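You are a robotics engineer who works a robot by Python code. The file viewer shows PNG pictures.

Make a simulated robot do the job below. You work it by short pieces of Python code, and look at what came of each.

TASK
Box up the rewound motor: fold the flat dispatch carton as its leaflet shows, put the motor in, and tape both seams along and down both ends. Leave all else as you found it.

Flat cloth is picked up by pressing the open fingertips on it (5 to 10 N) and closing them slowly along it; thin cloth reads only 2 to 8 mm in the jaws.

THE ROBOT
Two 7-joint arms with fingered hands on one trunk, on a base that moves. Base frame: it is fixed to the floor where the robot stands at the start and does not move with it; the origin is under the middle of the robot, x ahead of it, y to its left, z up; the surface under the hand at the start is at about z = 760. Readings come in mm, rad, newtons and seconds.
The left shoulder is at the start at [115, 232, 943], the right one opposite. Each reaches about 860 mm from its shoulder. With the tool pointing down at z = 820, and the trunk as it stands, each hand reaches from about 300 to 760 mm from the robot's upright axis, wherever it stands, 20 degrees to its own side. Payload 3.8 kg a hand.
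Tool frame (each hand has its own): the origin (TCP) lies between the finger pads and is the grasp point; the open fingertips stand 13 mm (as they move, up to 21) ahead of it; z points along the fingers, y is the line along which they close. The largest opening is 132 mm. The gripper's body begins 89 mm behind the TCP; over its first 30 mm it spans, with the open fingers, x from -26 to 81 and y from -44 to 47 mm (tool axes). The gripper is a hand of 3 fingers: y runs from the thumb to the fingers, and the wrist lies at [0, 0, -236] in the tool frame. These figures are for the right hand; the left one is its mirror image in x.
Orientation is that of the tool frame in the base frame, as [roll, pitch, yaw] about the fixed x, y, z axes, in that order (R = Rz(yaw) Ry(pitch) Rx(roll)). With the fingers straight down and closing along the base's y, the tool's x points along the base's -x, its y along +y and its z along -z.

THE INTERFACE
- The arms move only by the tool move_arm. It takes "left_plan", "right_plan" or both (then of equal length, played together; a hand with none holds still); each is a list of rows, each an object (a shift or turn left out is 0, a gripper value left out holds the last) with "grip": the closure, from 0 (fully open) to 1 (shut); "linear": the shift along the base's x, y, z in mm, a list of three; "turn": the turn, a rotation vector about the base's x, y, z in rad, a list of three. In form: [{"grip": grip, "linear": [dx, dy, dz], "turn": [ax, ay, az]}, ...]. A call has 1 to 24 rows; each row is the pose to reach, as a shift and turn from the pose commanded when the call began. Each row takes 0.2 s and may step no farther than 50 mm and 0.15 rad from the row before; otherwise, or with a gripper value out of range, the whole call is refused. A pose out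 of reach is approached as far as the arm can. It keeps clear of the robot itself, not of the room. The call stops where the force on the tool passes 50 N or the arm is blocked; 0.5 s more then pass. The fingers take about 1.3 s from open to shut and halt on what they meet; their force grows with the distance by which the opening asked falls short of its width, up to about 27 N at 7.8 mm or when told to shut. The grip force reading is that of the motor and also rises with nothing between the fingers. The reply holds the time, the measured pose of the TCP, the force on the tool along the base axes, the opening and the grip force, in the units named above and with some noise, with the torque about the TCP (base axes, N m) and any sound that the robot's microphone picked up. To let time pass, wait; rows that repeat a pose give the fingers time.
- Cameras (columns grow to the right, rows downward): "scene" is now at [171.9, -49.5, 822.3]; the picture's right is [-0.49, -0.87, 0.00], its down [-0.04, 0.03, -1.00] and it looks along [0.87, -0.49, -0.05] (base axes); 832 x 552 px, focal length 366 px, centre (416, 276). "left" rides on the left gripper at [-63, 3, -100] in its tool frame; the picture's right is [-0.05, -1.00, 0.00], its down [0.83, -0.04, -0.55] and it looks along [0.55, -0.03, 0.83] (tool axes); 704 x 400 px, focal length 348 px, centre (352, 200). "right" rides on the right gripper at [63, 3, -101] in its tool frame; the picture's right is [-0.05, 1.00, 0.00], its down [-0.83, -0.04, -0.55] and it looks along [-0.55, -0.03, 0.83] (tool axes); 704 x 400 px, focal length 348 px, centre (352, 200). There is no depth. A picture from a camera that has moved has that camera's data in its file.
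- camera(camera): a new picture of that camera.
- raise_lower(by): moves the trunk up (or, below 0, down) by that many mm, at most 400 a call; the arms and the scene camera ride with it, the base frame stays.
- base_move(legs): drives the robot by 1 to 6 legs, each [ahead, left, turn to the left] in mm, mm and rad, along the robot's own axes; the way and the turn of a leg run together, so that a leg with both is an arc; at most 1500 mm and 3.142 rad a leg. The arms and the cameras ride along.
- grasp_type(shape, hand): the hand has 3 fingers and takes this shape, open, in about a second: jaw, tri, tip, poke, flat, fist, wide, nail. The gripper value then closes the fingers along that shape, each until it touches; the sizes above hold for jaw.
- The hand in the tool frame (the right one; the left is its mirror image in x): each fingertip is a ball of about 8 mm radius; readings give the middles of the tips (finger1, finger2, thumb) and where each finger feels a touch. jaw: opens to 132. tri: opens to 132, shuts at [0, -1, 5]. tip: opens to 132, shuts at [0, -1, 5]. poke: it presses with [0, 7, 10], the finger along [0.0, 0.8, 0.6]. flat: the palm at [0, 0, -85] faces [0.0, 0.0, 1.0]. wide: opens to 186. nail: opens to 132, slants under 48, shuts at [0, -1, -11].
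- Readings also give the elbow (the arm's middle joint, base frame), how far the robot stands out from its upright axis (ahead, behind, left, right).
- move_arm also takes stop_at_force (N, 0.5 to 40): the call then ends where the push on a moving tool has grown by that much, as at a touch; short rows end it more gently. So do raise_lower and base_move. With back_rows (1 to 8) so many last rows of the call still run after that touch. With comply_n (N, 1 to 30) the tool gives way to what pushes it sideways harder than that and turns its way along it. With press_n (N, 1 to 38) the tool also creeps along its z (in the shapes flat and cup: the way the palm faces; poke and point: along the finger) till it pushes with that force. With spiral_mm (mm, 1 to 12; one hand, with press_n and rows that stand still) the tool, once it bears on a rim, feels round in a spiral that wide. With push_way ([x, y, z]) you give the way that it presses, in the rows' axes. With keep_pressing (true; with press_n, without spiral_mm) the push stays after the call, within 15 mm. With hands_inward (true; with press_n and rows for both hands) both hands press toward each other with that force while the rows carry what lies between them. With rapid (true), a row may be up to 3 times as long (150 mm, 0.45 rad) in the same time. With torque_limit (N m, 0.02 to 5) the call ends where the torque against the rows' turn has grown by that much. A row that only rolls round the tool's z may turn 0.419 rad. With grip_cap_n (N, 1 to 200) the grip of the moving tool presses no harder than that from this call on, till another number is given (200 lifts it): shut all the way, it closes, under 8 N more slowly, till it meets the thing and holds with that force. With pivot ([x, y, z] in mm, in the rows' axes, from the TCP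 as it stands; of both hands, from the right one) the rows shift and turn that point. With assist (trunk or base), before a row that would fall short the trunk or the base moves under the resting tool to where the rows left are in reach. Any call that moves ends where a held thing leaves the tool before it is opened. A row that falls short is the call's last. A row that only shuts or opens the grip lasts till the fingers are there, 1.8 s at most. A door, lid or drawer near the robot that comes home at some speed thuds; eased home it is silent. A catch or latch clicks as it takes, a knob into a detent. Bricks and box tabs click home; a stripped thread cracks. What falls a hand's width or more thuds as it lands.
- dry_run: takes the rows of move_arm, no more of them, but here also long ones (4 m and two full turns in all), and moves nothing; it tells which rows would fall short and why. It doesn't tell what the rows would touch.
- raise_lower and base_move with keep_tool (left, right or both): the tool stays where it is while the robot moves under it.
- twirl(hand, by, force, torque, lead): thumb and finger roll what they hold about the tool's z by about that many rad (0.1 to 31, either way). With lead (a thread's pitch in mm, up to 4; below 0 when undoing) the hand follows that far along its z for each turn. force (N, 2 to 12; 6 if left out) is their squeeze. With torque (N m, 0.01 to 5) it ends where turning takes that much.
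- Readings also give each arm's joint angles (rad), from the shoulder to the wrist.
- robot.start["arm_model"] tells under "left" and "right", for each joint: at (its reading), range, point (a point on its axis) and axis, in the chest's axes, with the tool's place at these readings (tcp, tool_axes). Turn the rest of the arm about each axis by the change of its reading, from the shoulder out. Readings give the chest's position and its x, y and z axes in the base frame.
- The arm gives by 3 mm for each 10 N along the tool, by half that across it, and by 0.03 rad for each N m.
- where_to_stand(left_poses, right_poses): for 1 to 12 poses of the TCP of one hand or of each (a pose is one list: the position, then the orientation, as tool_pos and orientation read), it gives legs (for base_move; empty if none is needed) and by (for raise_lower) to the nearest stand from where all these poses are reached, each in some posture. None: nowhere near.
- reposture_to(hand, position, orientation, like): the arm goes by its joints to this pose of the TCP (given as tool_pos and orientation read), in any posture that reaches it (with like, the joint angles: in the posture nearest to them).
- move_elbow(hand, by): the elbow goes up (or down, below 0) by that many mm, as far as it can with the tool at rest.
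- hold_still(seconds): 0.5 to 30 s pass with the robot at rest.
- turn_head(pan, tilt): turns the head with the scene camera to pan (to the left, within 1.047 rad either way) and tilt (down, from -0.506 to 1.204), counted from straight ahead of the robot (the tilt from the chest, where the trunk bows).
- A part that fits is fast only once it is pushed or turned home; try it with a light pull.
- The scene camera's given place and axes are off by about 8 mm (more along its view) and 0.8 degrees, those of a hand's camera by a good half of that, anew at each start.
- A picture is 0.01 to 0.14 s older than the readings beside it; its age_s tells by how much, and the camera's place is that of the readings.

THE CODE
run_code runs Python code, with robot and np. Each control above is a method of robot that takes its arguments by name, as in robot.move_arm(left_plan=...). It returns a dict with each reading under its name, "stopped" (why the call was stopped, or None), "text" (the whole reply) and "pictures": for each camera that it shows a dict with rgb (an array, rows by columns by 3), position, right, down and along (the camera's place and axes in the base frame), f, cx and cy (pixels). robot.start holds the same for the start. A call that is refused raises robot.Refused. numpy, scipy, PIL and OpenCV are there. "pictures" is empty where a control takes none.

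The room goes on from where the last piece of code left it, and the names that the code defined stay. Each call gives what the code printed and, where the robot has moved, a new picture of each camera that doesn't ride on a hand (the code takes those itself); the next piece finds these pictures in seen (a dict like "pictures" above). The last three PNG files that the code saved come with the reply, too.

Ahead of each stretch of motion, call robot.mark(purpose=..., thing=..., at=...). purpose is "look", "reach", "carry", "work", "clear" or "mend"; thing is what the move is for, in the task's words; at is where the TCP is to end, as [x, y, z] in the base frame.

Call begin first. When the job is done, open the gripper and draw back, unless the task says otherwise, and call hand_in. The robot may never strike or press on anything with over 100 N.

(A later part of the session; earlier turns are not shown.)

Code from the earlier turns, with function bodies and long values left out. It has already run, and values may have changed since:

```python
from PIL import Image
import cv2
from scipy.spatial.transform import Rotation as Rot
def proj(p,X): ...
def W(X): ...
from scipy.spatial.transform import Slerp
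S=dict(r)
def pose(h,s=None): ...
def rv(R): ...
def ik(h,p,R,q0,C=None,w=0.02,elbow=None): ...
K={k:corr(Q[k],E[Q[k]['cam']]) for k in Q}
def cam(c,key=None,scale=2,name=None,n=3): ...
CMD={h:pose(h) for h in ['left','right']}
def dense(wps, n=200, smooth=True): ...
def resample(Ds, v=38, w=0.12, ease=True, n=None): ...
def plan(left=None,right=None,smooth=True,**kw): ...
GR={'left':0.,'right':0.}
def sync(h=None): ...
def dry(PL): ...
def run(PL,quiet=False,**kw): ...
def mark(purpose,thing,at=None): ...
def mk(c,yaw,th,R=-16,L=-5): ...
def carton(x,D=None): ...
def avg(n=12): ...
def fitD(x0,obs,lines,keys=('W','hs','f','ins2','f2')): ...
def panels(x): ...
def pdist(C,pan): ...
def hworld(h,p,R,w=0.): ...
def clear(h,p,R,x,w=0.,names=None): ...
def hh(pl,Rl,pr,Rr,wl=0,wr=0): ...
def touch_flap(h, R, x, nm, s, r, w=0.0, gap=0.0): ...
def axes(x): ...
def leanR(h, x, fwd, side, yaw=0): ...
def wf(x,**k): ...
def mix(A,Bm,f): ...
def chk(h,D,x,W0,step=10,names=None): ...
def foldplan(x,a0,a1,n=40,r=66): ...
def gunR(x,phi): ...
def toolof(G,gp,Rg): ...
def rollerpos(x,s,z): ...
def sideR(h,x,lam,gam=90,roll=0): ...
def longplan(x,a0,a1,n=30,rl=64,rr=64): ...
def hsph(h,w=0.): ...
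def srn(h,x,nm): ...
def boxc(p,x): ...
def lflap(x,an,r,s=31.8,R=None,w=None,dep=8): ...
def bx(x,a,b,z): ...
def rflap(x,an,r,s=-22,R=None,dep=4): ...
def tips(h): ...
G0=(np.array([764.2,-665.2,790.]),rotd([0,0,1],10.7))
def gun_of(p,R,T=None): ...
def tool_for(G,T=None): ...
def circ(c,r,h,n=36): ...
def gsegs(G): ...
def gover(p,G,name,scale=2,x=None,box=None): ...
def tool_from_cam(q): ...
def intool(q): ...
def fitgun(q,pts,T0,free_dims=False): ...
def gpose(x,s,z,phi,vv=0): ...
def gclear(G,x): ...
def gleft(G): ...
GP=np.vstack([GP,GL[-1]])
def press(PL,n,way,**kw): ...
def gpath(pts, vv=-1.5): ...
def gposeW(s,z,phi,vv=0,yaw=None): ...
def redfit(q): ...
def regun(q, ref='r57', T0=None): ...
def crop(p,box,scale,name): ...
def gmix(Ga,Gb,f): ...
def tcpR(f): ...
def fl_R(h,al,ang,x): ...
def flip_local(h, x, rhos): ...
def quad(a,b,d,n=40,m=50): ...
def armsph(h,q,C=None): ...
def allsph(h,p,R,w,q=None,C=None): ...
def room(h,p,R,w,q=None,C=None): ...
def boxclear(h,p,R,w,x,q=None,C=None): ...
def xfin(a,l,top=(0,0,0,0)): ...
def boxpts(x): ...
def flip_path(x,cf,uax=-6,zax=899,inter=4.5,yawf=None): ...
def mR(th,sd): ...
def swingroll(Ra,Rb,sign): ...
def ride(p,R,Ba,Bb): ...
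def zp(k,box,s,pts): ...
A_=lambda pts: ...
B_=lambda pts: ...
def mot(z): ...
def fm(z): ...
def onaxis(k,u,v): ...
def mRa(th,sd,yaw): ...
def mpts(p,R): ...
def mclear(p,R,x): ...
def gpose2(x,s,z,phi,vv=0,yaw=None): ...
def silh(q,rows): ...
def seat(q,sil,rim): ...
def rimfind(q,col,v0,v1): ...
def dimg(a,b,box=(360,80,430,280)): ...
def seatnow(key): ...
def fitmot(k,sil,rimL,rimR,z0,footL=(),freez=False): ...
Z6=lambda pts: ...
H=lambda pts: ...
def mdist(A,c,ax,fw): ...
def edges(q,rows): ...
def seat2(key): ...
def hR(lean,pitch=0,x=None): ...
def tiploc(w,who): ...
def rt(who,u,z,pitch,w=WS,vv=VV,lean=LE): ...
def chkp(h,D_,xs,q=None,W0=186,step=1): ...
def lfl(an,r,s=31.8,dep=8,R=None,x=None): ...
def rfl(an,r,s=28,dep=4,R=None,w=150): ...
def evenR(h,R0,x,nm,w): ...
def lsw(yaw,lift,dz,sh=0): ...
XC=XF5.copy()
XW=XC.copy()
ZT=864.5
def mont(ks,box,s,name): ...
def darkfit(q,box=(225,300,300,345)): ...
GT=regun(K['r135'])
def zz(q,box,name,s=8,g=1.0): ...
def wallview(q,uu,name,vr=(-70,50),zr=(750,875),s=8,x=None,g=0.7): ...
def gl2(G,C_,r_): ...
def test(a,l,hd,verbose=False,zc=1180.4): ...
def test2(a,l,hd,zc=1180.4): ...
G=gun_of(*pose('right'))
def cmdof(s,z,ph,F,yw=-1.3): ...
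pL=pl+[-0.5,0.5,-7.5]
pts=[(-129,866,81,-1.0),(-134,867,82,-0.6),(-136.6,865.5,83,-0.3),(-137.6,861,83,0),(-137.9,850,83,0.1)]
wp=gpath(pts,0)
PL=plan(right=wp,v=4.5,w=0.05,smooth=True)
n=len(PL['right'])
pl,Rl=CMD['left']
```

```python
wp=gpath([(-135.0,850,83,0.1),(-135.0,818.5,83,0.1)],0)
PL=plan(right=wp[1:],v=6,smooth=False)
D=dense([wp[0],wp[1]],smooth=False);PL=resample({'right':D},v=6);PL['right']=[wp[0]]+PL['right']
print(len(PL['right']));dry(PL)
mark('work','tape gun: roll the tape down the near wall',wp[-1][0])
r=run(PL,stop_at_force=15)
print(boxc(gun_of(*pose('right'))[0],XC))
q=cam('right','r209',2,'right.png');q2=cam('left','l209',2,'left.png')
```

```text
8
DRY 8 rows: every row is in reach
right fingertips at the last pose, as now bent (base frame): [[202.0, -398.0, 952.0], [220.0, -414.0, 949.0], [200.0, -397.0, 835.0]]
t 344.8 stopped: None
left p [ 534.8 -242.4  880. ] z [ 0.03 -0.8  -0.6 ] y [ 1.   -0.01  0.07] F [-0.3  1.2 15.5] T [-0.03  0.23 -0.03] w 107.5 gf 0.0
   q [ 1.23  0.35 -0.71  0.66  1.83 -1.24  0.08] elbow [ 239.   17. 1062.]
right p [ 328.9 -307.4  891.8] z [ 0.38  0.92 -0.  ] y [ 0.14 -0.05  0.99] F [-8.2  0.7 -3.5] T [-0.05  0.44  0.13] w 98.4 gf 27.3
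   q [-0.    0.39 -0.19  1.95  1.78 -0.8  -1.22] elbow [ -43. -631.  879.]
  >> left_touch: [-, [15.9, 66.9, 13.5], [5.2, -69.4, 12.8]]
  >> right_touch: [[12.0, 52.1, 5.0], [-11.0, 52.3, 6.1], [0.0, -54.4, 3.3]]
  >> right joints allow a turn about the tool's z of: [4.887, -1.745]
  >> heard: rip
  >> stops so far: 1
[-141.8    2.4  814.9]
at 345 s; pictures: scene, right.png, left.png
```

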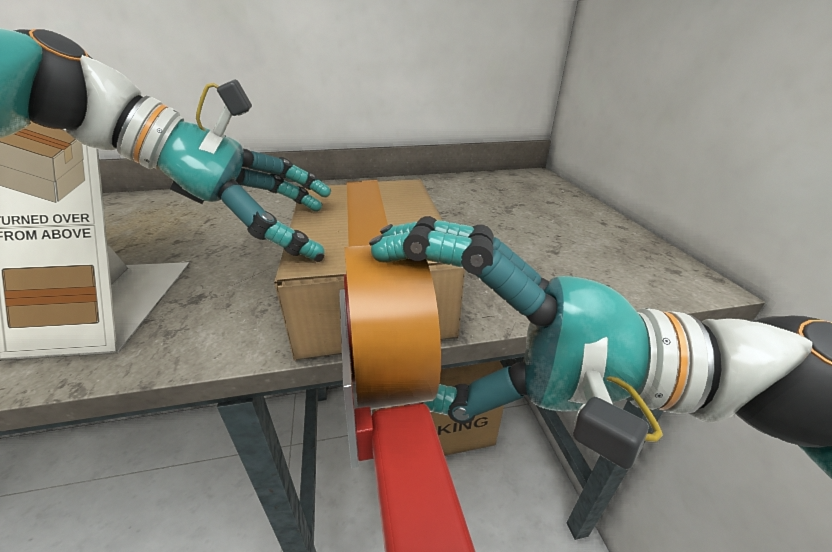

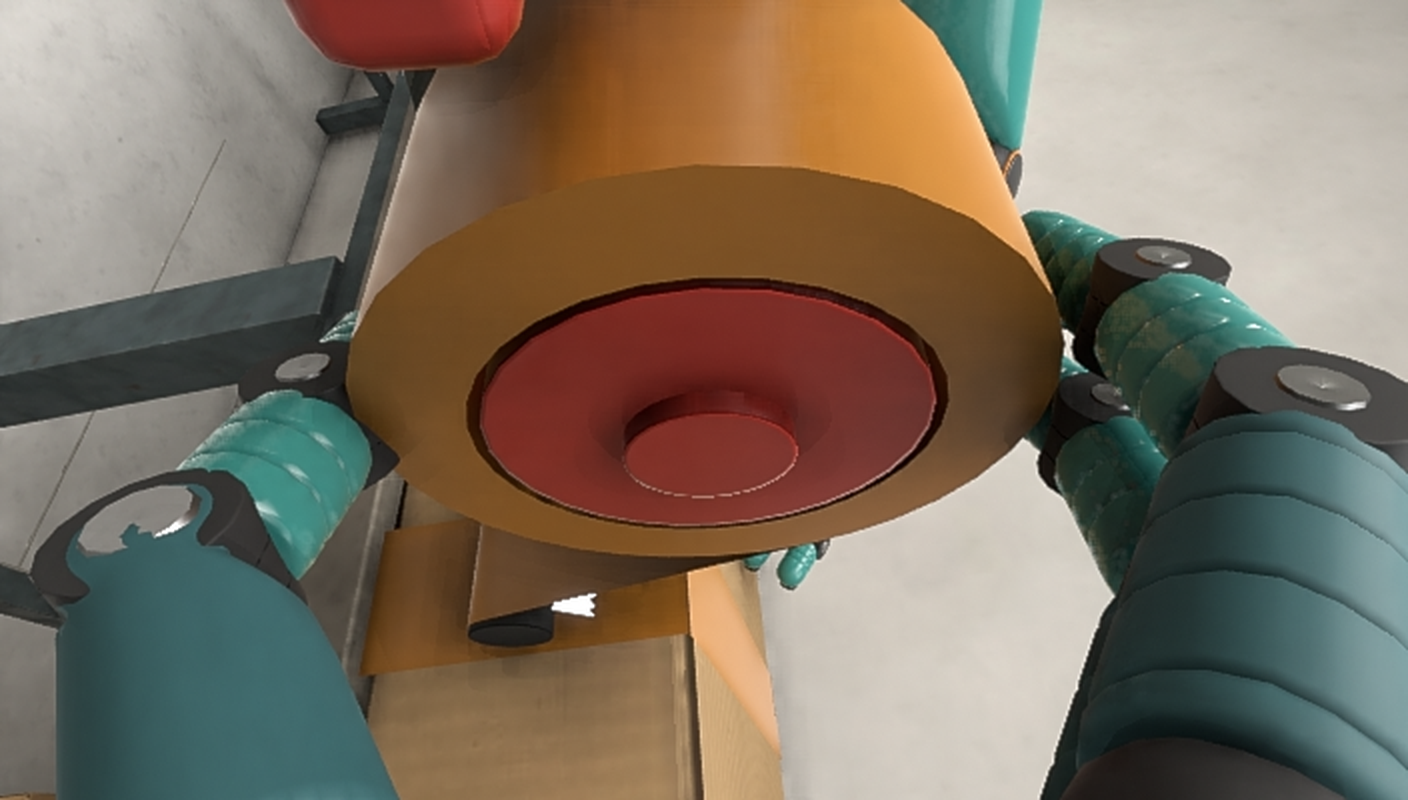

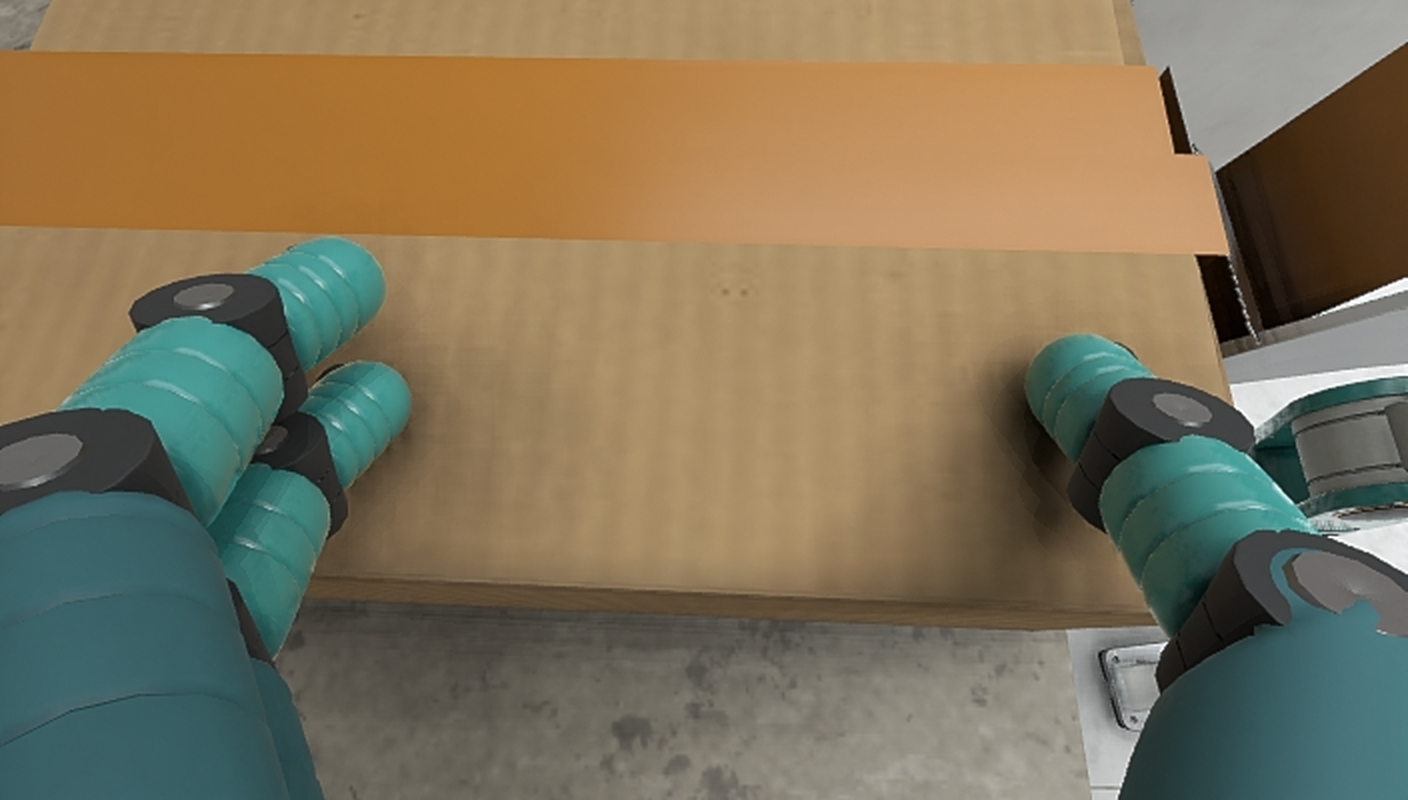

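```python
for ph in [60,45,38]:
    G_=gposeW(-142,816,ph,0,0.1);P=GP@G_[1].T+G_[0];m=np.linalg.norm(GP[:,:2],axis=1)>45
    u,v,k=axes(XC);d=P[m]-XC[:3];qq=np.c_[np.abs(d@u)-131.5,np.abs(d@v)-92,P[m,2]-ZT]
    p,R=tool_for(G_);print(ph,np.linalg.norm(np.maximum(qq,0),axis=1).min().round(1),boxclear('right',p,R,100,XC),gleft(G_))
pts=[(-136.3,818.5,75,0.1),(-137.0,818.5,62,0.1),(-137.5,818.5,50,0.1),(-138,818.5,38,0.1)]
wp=gpath(pts,0)
PL=plan(right=wp,v=20,w=0.09,smooth=True);print(len(PL['right']));dry(PL)
mark('work','tape gun: tip it to cut the tape',wp[-1][0])
r=run(PL,stop_at_force=12)
print(boxc(gun_of(*pose('right'))[0],XC))
q=cam('right','r210',2,'right.png');q2=cam('left','l210',2,'left.png')
```

```text
60 36.3 ('Nw', 93) 50.8
45 23.7 ('Nw', 80) 46.2
38 18.7 ('Nw', 75) 39.2
11
DRY 11 rows: every row is in reach
right fingertips at the last pose, as now bent (base frame): [[316.0, -440.0, 985.0], [325.0, -453.0, 967.0], [236.0, -410.0, 905.0]]
t 349.1 stopped: None
left p [ 534.8 -242.4  880. ] z [ 0.03 -0.8  -0.6 ] y [ 1.   -0.01  0.07] F [ 0.2  0.2 15. ] T [-0.06  0.31 -0.09] w 107.4 gf 0.1
   q [ 1.23  0.35 -0.71  0.65  1.83 -1.24  0.08] elbow [ 242.   16. 1061.]
right p [ 407.9 -307.8  940.7] z [ 0.26  0.92 -0.28] y [ 0.79 -0.04  0.61] F [-5.1 -0.1 -2.4] T [-0.03  0.41  0.16] w 97.6 gf 26.8
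   q [ 0.4   0.64 -0.25  1.89  1.59 -0.91  0.04] elbow [  98. -677.  931.]
  >> left_touch: [-, [15.8, 66.9, 12.5], [5.1, -69.8, 13.4]]
  >> right_touch: [[11.7, 50.9, 5.0], [-10.8, 51.1, 5.1], [-0.3, -54.0, 3.3]]
  >> right joints allow a turn about the tool's z of: [2.967, -2.967]
  >> heard: snap
  >> stops so far: 1
[-145.     0.7  817.2]
at 349 s; pictures: scene, right.png, left.png
```

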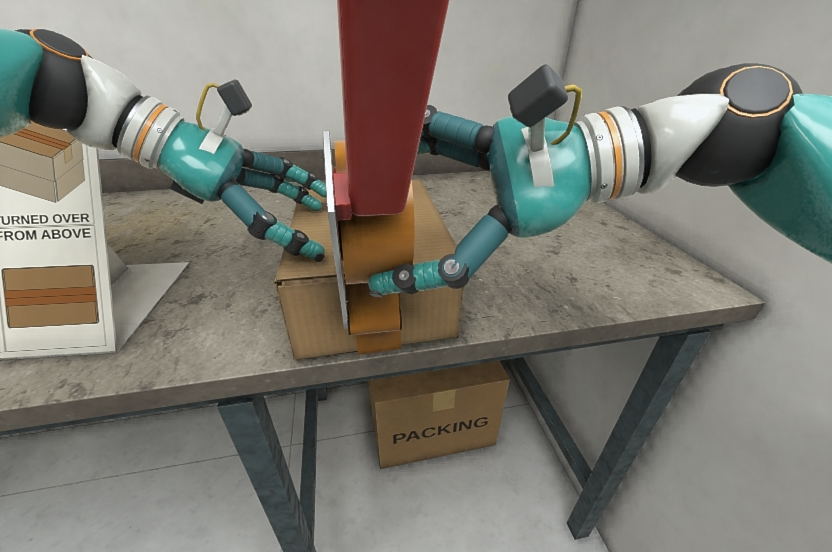

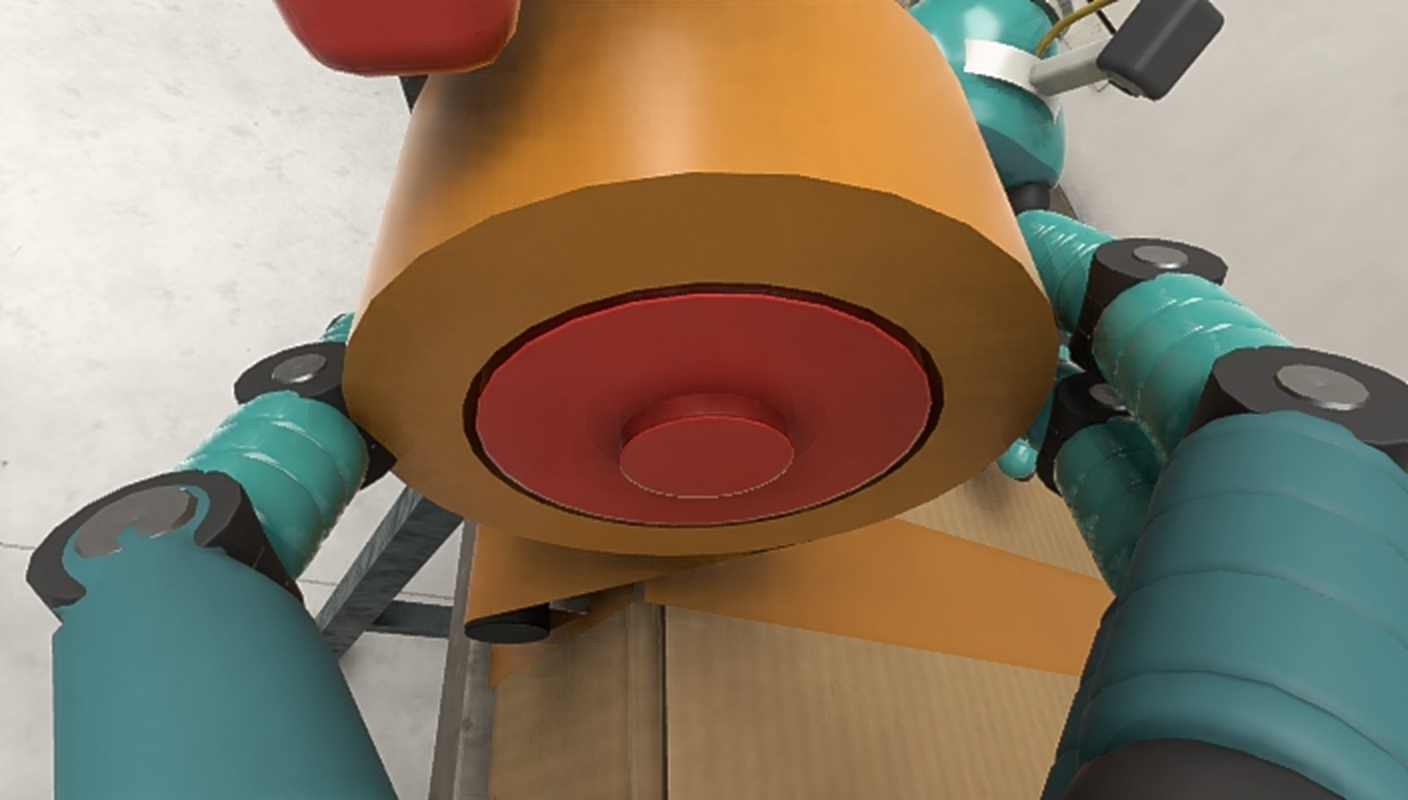

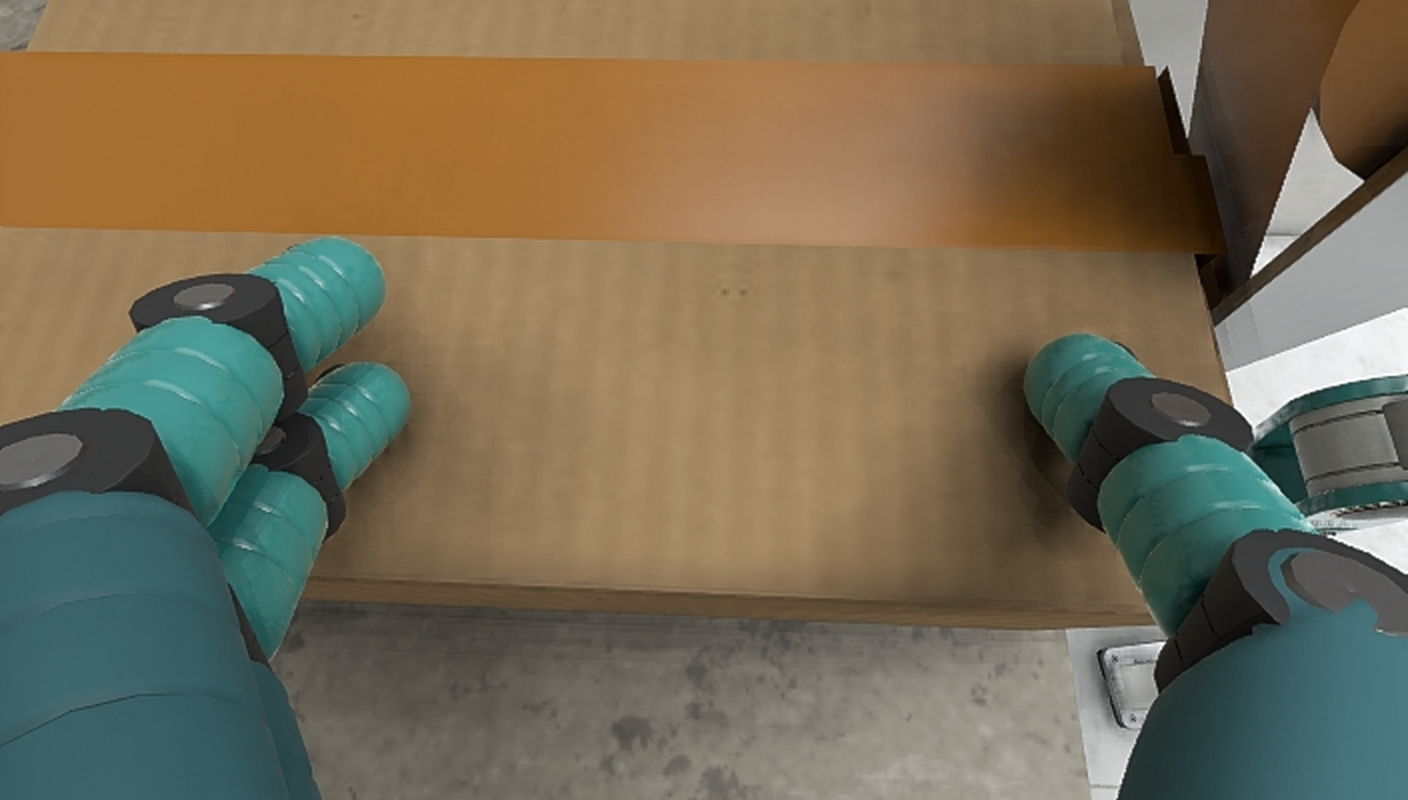

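```python
def satv(q,box,name,s=24):
    im=q['rgb'].astype(float)[box[1]:box[3],box[0]:box[2]];v=(im[...,0]-im[...,2])/(im.sum(2)+1)
    o=np.clip((v-0.10)/(0.30-0.10),0,1)*255
    a=np.array(Image.fromarray(o.astype(np.uint8)).resize((o.shape[1]*s,o.shape[0]*s),Image.BICUBIC).convert('RGB'))
    b=np.array(Image.fromarray((255*(im/255)**0.6).astype(np.uint8)).resize((o.shape[1]*s,o.shape[0]*s),Image.BICUBIC))
    for z in range(760,865,20):
        uv=(proj(q,bx(XW,133.5,-24,z)[None])[0]-box[:2]+0.5)*s
        for w_ in (a,b): cv2.circle(w_,(int(uv[0]),int(uv[1])),3,(0,255,255),-1);cv2.putText(w_,str(z),(int(uv[0])-45,int(uv[1])+5),0,0.5,(0,255,255),1)
    Image.fromarray(np.hstack([a,b])).save(name)
satv(K['r202'],(242,322,274,358),'a.png');satv(K['r201'],(232,318,264,356),'b.png')
```

```text
at 349 s; pictures: a.png, b.png
```

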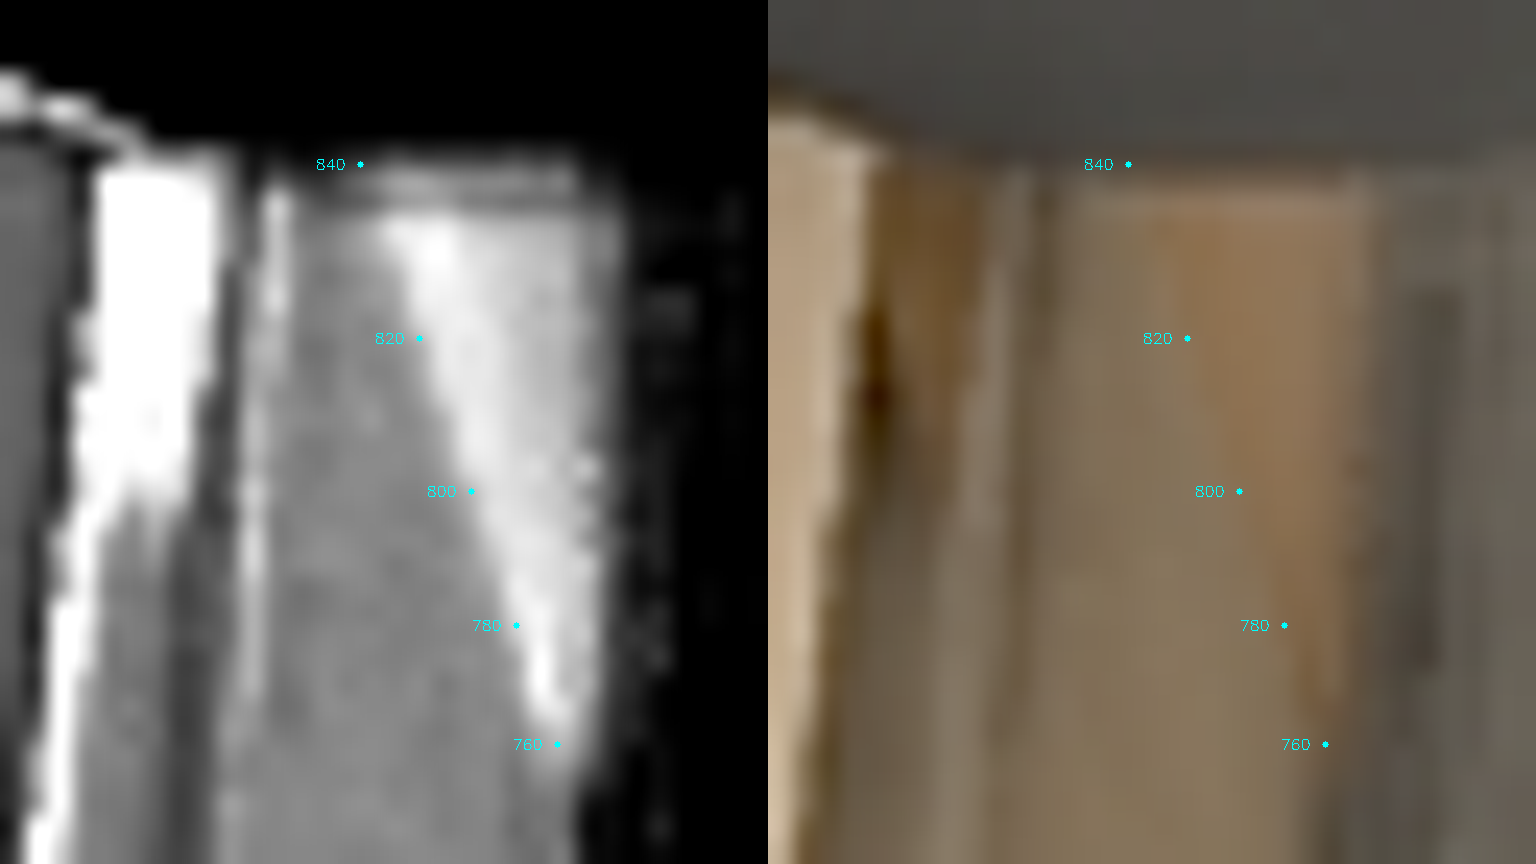

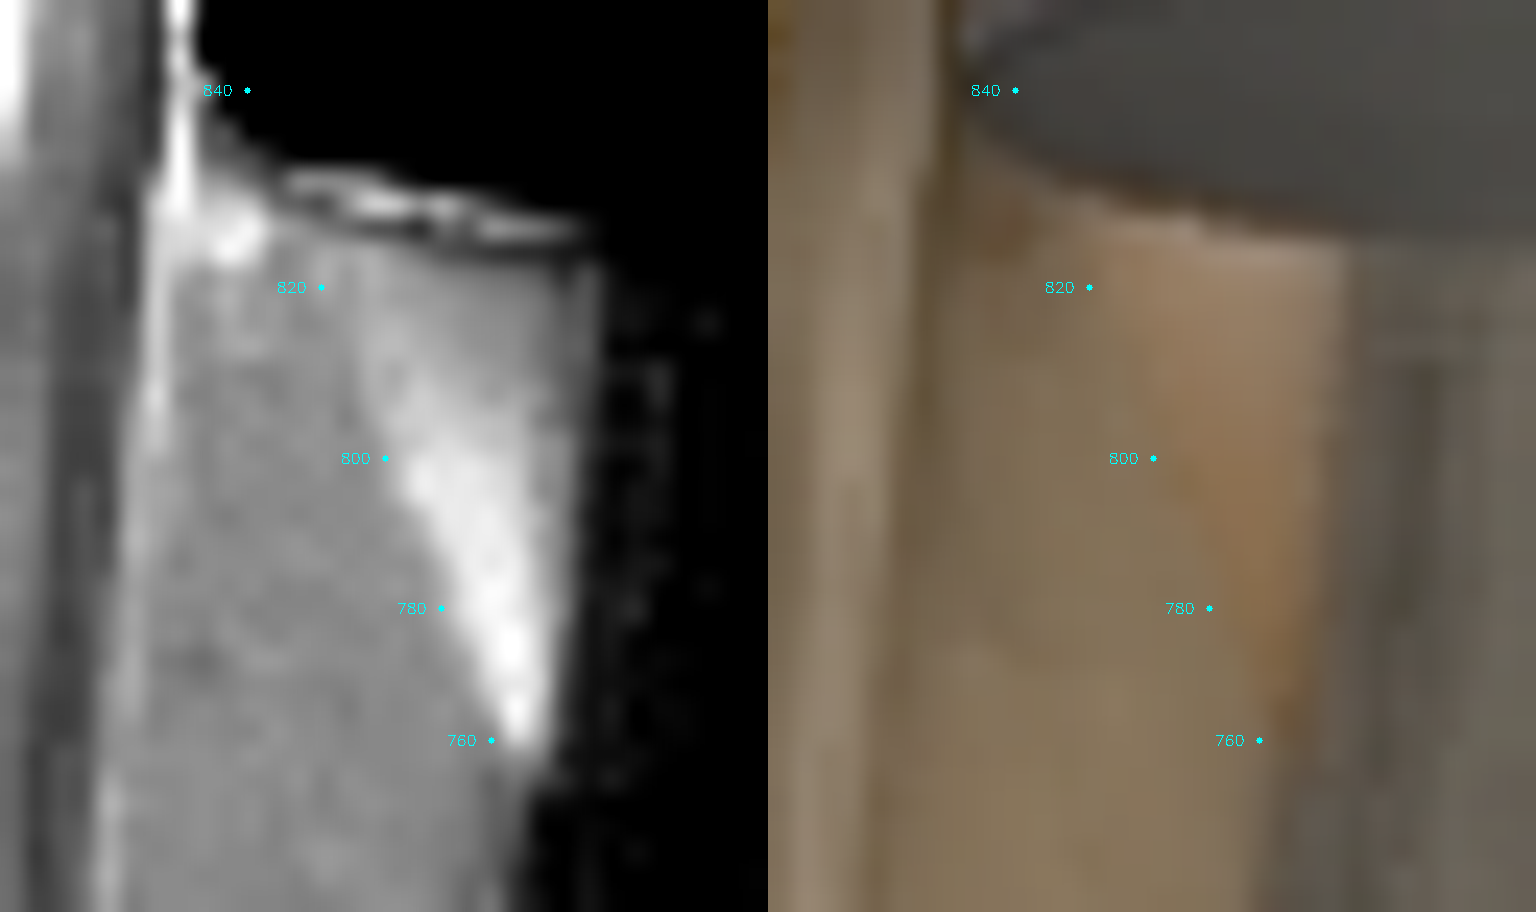

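```python
print(darkfit(K['r57']),redfit(K['r57']),redfit(K['r210']),redfit(K['r200']),redfit(K['r205']))
zz(K['r210'],(220,290,310,335),'a.png',12,0.6)
K['r210']['dark']=(232,277,321)
T1=regun(K['r210']);print(GT[0].round(1))
for T in (GT,T1):
    p,R=tool_for(G0,T);print(p.round(1),R[:,2].round(2),R[:,1].round(2))
print(G0)
```

```text
(np.int32(238), np.int32(283), np.int32(324)) [357.3 207.7 117.3 228.5  87.6] [351.  202.2 117.6 227.4  86.7] [355.2 201.7 122.6 227.8  86.8] [355.8 201.2 122.5 228.4  86.8]
seat [ 1.4 -2.2  1.2  2.4  1.   0.6] res [-0.1  0.2 -0.1  0.2  0.3  0.2 -0. ] roller [-95.2 -64.9  48.2]
[-97.6 -62.9  45.5]
[ 646.6 -624.5  797.4] [ 0.37  0.13 -0.92] [-0.19  0.98  0.06]
[ 646.7 -623.7  797.4] [ 0.39  0.12 -0.91] [-0.2   0.98  0.04]
(array([ 764.2, -665.2,  790. ]), array([[ 0.983, -0.186,  0.   ],
       [ 0.186,  0.983,  0.   ],
       [ 0.   ,  0.   ,  1.   ]]))
at 349 s; pictures: a.png
```

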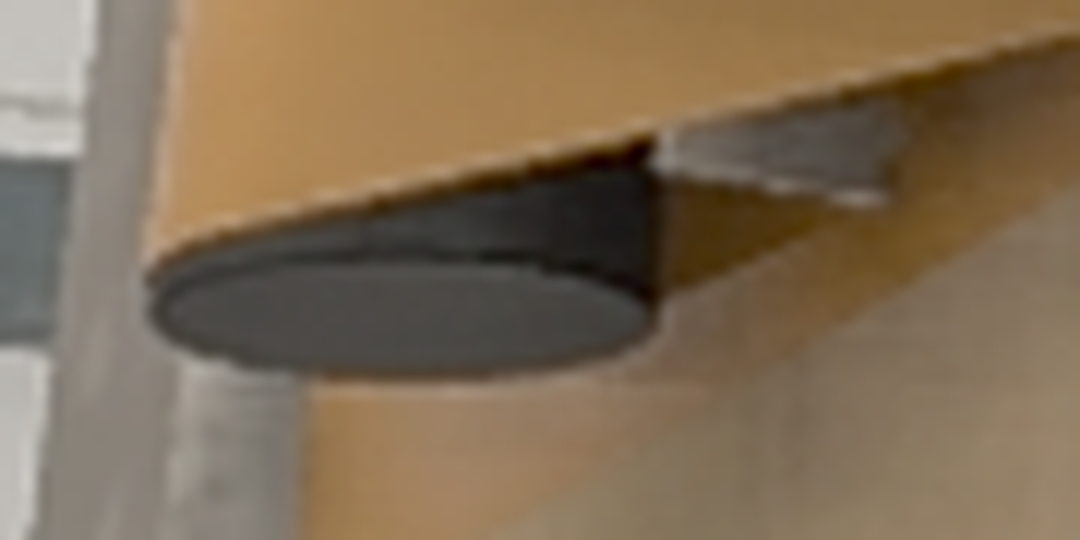

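```python
GT=T1
p0,R0=CMD['right'];pD,RD=tool_for(G0);sl=Slerp([0,1],Rot.from_matrix([R0,RD]));Rs=lambda f:sl(f).as_matrix()
wr=[(p0+[-36,-8,18],R0,1),(np.array([385,-400,990.]),Rs(0.15),1),(np.array([460,-510,985.]),Rs(0.5),1),(np.array([570,-596,915.]),Rs(0.88),1),(pD+[-8,0,48],RD,1),(pD+[0,0,10],RD,1)]
pl,Rl=CMD['left']
wl=[(pl+[-3,8,22],Rl,GR['left']-0.06),(pl+[-30,45,70],Rl,0.03),(np.array([440,-175,975.]),Rl,0)]
PL=plan(right=wr,v=34,w=0.11);n=len(PL['right'])
Dl=dense([(pl,Rl,GR['left'])]+wl);LL=resample({'left':Dl},n=10)['left']
PL['left']=[(pl,Rl,GR['left'])]*2+LL+[LL[-1]]*(n-12)
q=np.array(S['right_joint angles']);ql=np.array(S['left_joint angles'])
for (p,R,g),(p2,R2,g2) in zip(PL['right'],PL['left']):
    G=gun_of(p,R);q,e=ik('right',p,R,q);ql,el=ik('left',p2,R2,ql)
    P=GP@G[1].T+G[0];A,r_=armsph('right',q);arm=(np.linalg.norm(P[:,None]-A[None],axis=2)-r_[None]).min()
    print(p.round(),gclear(G,XC),round(arm),room('right',p,R,100,q),boxclear('right',p,R,100,XC,q)[1],q.round(2),round(e,1),'|',room('left',p2,R2,132*(1-g2),ql)['stand'],round(el,1))
dry(PL)
```

```text
[ 397. -310.  948.] (10.6, 52, 489) 159 {'stand': 305, 'bench': 159, 'wall': 83} 89 [ 0.36  0.65 -0.24  1.95  1.56 -0.89  0.07] 0.0 | 48 0.0
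[ 377. -317.  961.] (30.7, 65, 481) 159 {'stand': 323, 'bench': 180, 'wall': 70} 113 [ 0.32  0.69 -0.22  2.05  1.55 -0.89  0.12] 0.0 | 48 0.0
[ 378. -342.  975.] (22.5, 79, 453) 159 {'stand': 344, 'bench': 189, 'wall': 51} 117 [ 0.35  0.76 -0.17  2.05  1.61 -0.97  0.08] 0.0 | 52 0.0
[ 381. -373.  985.] (16.9, 89, 414) 159 {'stand': 370, 'bench': 195, 'wall': 35} 117 [ 0.36  0.83 -0.1   2.03  1.69 -1.05  0.  ] 0.0 | 61 0.0
[ 386. -403.  990.] (8.2, 94, 376) 159 {'stand': 392, 'bench': 194, 'wall': 22} 114 [ 0.37  0.89 -0.06  1.99  1.75 -1.13 -0.09] 0.0 | 69 0.0
[ 393. -425.  990.] (25.0, 95, 346) 159 {'stand': 405, 'bench': 189, 'wall': 14} 112 [ 0.4   0.94 -0.05  1.95  1.77 -1.2  -0.18] 0.0 | 77 0.0
[ 403. -444.  989.] (51.2, 96, 319) 159 {'stand': 415, 'bench': 184, 'wall': 10} 114 [ 0.45  0.98 -0.05  1.89  1.78 -1.27 -0.27] 0.0 | 87 0.0
[ 416. -462.  989.] (73.4, 99, 295) 159 {'stand': 424, 'bench': 179, 'wall': 8} 121 [ 0.5   1.01 -0.07  1.83  1.77 -1.33 -0.36] 0.0 | 99 0.0
[ 430. -479.  988.] (93.6, 102, 273) 159 {'stand': 431, 'bench': 175, 'wall': 8} 131 [ 0.56  1.03 -0.1   1.76  1.75 -1.38 -0.45] 0.0 | 113 0.0
[ 445. -494.  986.] (110.3, 106, 253) 154 {'stand': 438, 'bench': 173, 'wall': 10} 145 [ 0.62  1.05 -0.13  1.7   1.72 -1.43 -0.54] 0.0 | 123 0.0
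[ 460. -510.  985.] (121.8, 111, 235) 146 {'stand': 446, 'bench': 173, 'wall': 12} 157 [ 0.68  1.06 -0.16  1.64  1.68 -1.47 -0.64] 0.0 | 130 0.0
[ 474. -524.  982.] (129.6, 115, 218) 137 {'stand': 454, 'bench': 172, 'wall': 14} 155 [ 0.73  1.07 -0.2   1.58  1.64 -1.49 -0.73] 0.0 | 133 0.0
[ 489. -538.  975.] (133.3, 116, 203) 130 {'stand': 461, 'bench': 168, 'wall': 18} 152 [ 0.77  1.07 -0.24  1.53  1.58 -1.5  -0.84] 0.0 | 133 0.0
[ 505. -552.  965.] (134.3, 115, 190) 126 {'stand': 470, 'bench': 162, 'wall': 22} 147 [ 0.81  1.06 -0.29  1.47  1.52 -1.5  -0.94] 0.0 | 133 0.0
[ 521. -565.  953.] (134.5, 112, 178) 126 {'stand': 478, 'bench': 153, 'wall': 28} 143 [ 0.85  1.05 -0.33  1.42  1.46 -1.49 -1.04] 0.0 | 133 0.0
[ 539. -577.  940.] (136.1, 108, 169) 129 {'stand': 487, 'bench': 144, 'wall': 34} 141 [ 0.88  1.04 -0.38  1.36  1.39 -1.46 -1.14] 0.0 | 133 0.0
[ 557. -588.  926.] (140.4, 103, 162) 135 {'stand': 496, 'bench': 134, 'wall': 41} 140 [ 0.91  1.02 -0.42  1.3   1.32 -1.42 -1.24] 0.0 | 133 0.0
[ 577. -600.  910.] (147.8, 96, 155) 143 {'stand': 503, 'bench': 123, 'wall': 51} 143 [ 0.94  0.99 -0.47  1.22  1.25 -1.37 -1.34] 0.0 | 133 0.0
[ 601. -611.  891.] (158.2, 83, 145) 151 {'stand': 510, 'bench': 107, 'wall': 67} 149 [ 0.98  0.94 -0.51  1.08  1.21 -1.3  -1.46] 0.0 | 133 0.0
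[ 624. -620.  869.] (168.1, 68, 132) 159 {'stand': 516, 'bench': 89, 'wall': 87} 154 [ 1.03  0.87 -0.55  0.92  1.17 -1.23 -1.58] 0.0 | 133 0.0
[ 640. -624.  841.] (172.9, 46, 123) 159 {'stand': 518, 'bench': 63, 'wall': 108} 153 [ 1.06  0.81 -0.58  0.78  1.13 -1.13 -1.68] 0.0 | 133 0.0
[ 645. -624.  819.] (172.8, 23, 123) 159 {'stand': 517, 'bench': 40, 'wall': 120} 153 [ 1.08  0.75 -0.58  0.65  1.13 -1.08 -1.75] 0.0 | 133 0.0
[ 647. -624.  807.] (172.8, 12, 123) 159 {'stand': 517, 'bench': 29, 'wall': 120} 153 [ 1.09  0.73 -0.58  0.59  1.14 -1.05 -1.79] 0.0 | 133 0.0
DRY 23 rows: every row is in reach
left fingertips at the last pose, as now bent (base frame): [[403.0, -352.0, 985.0], [410.0, -339.0, 966.0], [291.0, -299.0, 968.0]]
right fingertips at the last pose, as now bent (base frame): [[384.0, -753.0, 801.0], [406.0, -757.0, 810.0], [376.0, -869.0, 802.0]]
at 349 s; pictures: scene
```

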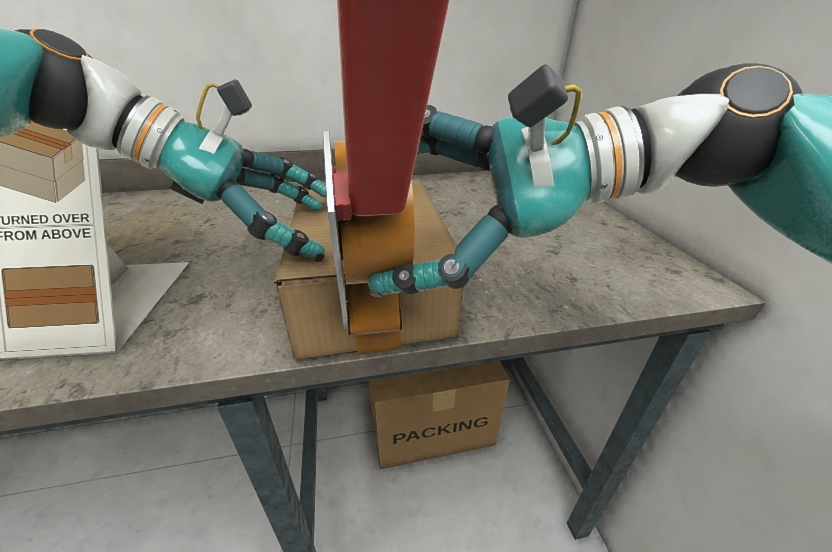

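```python
wr=[(p0+[-36,-3,24],R0,1),(np.array([380,-330,1015.]),Rs(0.13),1),(np.array([470,-405,1015.]),Rs(0.55),1),(np.array([580,-535,935.]),Rs(0.92),1),(pD+[-8,8,52],RD,1),(pD+[0,0,10],RD,1)]
PL=plan(right=wr,v=36,w=0.11);n=len(PL['right'])
PL['left']=[(pl,Rl,GR['left'])]*1+LL+[LL[-1]]*(n-11)
q=np.array(S['right_joint angles']);ql=np.array(S['left_joint angles'])
for (p,R,g),(p2,R2,g2) in zip(PL['right'],PL['left']):
    G=gun_of(p,R);q,e=ik('right',p,R,q);ql,el=ik('left',p2,R2,ql)
    P=GP@G[1].T+G[0];A,r_=armsph('right',q);arm=(np.linalg.norm(P[:,None]-A[None],axis=2)-r_[None]).min()
    A2,r2=allsph('left',p2,R2,132*(1-g2),ql);lf=(np.linalg.norm(P[:,None]-A2[None],axis=2)-r2[None]).min()
    he=G[0]+G[1]@[-287,33,0]
    print(p.round(),gclear(G,XC),round(arm),round(lf),he.round(),room('right',p,R,100,q)['wall'],boxclear('right',p,R,100,XC,q)[1],q.round(2),round(e,1))
print(n,K['s206']['position'])
```

```text
[ 397. -309.  949.] (11.2, 53, 489) 159 46 [ 264. -305. 1074.] 83 90 [ 0.37  0.65 -0.24  1.96  1.56 -0.89  0.07] 0.0
[ 377. -312.  967.] (31.1, 72, 487) 159 64 [ 244. -308. 1091.] 72 117 [ 0.34  0.69 -0.22  2.06  1.53 -0.89  0.16] 0.0
[ 378. -319.  994.] (24.1, 98, 476) 159 67 [ 238. -312. 1111.] 59 129 [ 0.42  0.75 -0.2   2.09  1.54 -0.97  0.2 ] 0.0
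[ 380. -328. 1014.] (28.0, 118, 457) 159 81 [ 234. -319. 1123.] 49 139 [ 0.49  0.82 -0.19  2.1   1.57 -1.04  0.19] 0.0
[ 383. -337. 1015.] (21.6, 119, 439) 159 100 [ 232. -326. 1116.] 45 134 [ 0.54  0.85 -0.2   2.08  1.59 -1.1   0.13] 0.0
[ 391. -346. 1015.] (16.4, 120, 422) 159 114 [ 235. -335. 1107.] 42 126 [ 0.59  0.88 -0.21  2.04  1.6  -1.16  0.07] 0.0
[ 402. -355. 1015.] (18.5, 123, 406) 159 129 [ 241. -344. 1098.] 42 116 [ 0.65  0.9  -0.23  1.99  1.6  -1.22 -0.01] 0.0
[ 416. -364. 1015.] (22.1, 127, 391) 159 143 [ 250. -355. 1089.] 44 106 [ 0.72  0.92 -0.26  1.94  1.6  -1.27 -0.09] 0.0
[ 431. -375. 1015.] (28.0, 131, 376) 159 143 [ 261. -368. 1080.] 47 99 [ 0.78  0.93 -0.29  1.88  1.59 -1.33 -0.17] 0.0
[ 447. -386. 1015.] (40.3, 137, 361) 159 144 [ 274. -383. 1071.] 51 99 [ 0.84  0.94 -0.32  1.81  1.58 -1.38 -0.26] 0.0
[ 462. -398. 1015.] (55.8, 143, 346) 159 150 [ 287. -399. 1063.] 54 105 [ 0.9   0.95 -0.36  1.76  1.56 -1.42 -0.36] 0.0
[ 477. -412. 1014.] (72.0, 150, 330) 158 159 [ 299. -418. 1053.] 57 114 [ 0.95  0.96 -0.39  1.7   1.53 -1.46 -0.45] 0.0
[ 493. -429. 1009.] (86.8, 153, 313) 150 173 [ 314. -441. 1039.] 59 123 [ 0.99  0.97 -0.42  1.64  1.49 -1.49 -0.56] 0.0
[ 510. -449.  998.] (98.4, 151, 294) 143 190 [ 331. -467. 1021.] 60 134 [ 1.01  0.98 -0.46  1.58  1.45 -1.49 -0.69] 0.0
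[ 528. -470.  984.] (98.2, 146, 274) 137 213 [ 349. -496. 1000.] 61 124 [ 1.03  0.98 -0.5   1.52  1.4  -1.48 -0.81] 0.0
[ 546. -492.  968.] (92.7, 140, 255) 136 239 [ 368. -526.  978.] 62 108 [ 1.04  0.98 -0.53  1.46  1.34 -1.46 -0.94] 0.0
[ 564. -514.  952.] (88.9, 133, 238) 138 268 [ 387. -556.  955.] 64 98 [ 1.04  0.98 -0.57  1.39  1.29 -1.42 -1.06] 0.0
[ 580. -535.  935.] (93.8, 126, 222) 144 295 [ 405. -585.  933.] 65 96 [ 1.04  0.97 -0.61  1.34  1.23 -1.37 -1.17] 0.0
[ 598. -559.  916.] (109.5, 111, 196) 150 324 [ 424. -612.  913.] 70 106 [ 1.05  0.96 -0.62  1.22  1.21 -1.32 -1.28] 0.0
[ 614. -582.  896.] (130.7, 94, 170) 156 353 [ 441. -639.  891.] 78 121 [ 1.06  0.93 -0.64  1.09  1.2  -1.26 -1.4 ] 0.0
[ 629. -603.  873.] (152.2, 74, 146) 159 381 [ 457. -663.  866.] 89 137 [ 1.07  0.89 -0.65  0.95  1.19 -1.19 -1.53] 0.0
[ 640. -618.  843.] (166.8, 48, 129) 159 405 [ 470. -680.  836.] 105 147 [ 1.08  0.83 -0.66  0.79  1.19 -1.11 -1.65] 0.0
[ 645. -622.  820.] (171.5, 24, 124) 159 419 [ 474. -685.  812.] 121 152 [ 1.1   0.77 -0.66  0.66  1.2  -1.06 -1.73] 0.0
[ 647. -624.  807.] (172.8, 12, 123) 159 424 [ 476. -686.  800.] 120 153 [ 1.1   0.74 -0.66  0.59  1.2  -1.03 -1.78] 0.0
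24 [ 139.312 -285.202 1056.288]
at 349 s; pictures: none, as the robot has not moved
```

```python
wr=[(p0+[-38,-3,26],R0,1),(np.array([378,-328,1022.]),Rs(0.13),1),(np.array([470,-402,1022.]),Rs(0.55),1),(np.array([580,-535,938.]),Rs(0.92),1),(pD+[-8,8,52],RD,1),(pD+[0,0,10],RD,1)]
PL=plan(right=wr,v=37,w=0.112,n=24);n=len(PL['right'])
PL['left']=[(pl,Rl,GR['left'])]*1+LL+[LL[-1]]*(n-11)
print(min(gclear(gun_of(p,R),XC)[0] for p,R,g in PL['right'][1:]),max(np.linalg.norm(a[0]-b[0]) for a,b in zip(PL['right'],PL['right'][1:])),max(np.linalg.norm(rv(a[1]@b[1].T)) for a,b in zip(PL['right'],PL['right'][1:])))
mark('carry','tape gun: back to its place',pD+[0,0,10])
r=run(PL)
q=cam('right','r211',2,'right.png');s_=cam('scene','s211',2,'scene.png')
print(gun_of(*pose('right')))
```

```text
23.7 35.441827612832 0.1072895812607492
t 355.0 stopped: None
left p [ 440.7 -175.1  974. ] z [ 0.03 -0.79 -0.61] y [ 1.   -0.01  0.07] F [-0.5  0.4  0.1] T [ 0.03 -0.03 -0.04] w 130.9 gf 0.0
   q [ 1.02  0.78 -0.63  1.5   1.85 -1.24  0.53] elbow [ 177.  157. 1061.]
right p [ 645.1 -622.6  807.1] z [ 0.39  0.11 -0.91] y [-0.2   0.98  0.04] F [-0.2  0.  -4. ] T [ 0.05 -0.05  0.02] w 97.3 gf 27.1
   q [ 1.09  0.75 -0.65  0.62  1.18 -1.04 -1.75] elbow [ 257. -637. 1075.]
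  >> right_touch: [[12.6, 51.5, 5.0], [-11.7, 51.6, 4.9], [-0.5, -53.2, 3.7]]
  >> left joints allow a turn about the tool's z of: [3.491, -2.967]
  >> right joints allow a turn about the tool's z of: [4.887, -1.222]
  >> stops so far: 1
(array([ 762.295, -664.925,  799.456]), array([[ 0.984, -0.179,  0.002],
       [ 0.179,  0.984,  0.001],
       [-0.002, -0.001,  1.   ]]))
at 355 s; pictures: scene, right.png, scene.png
```

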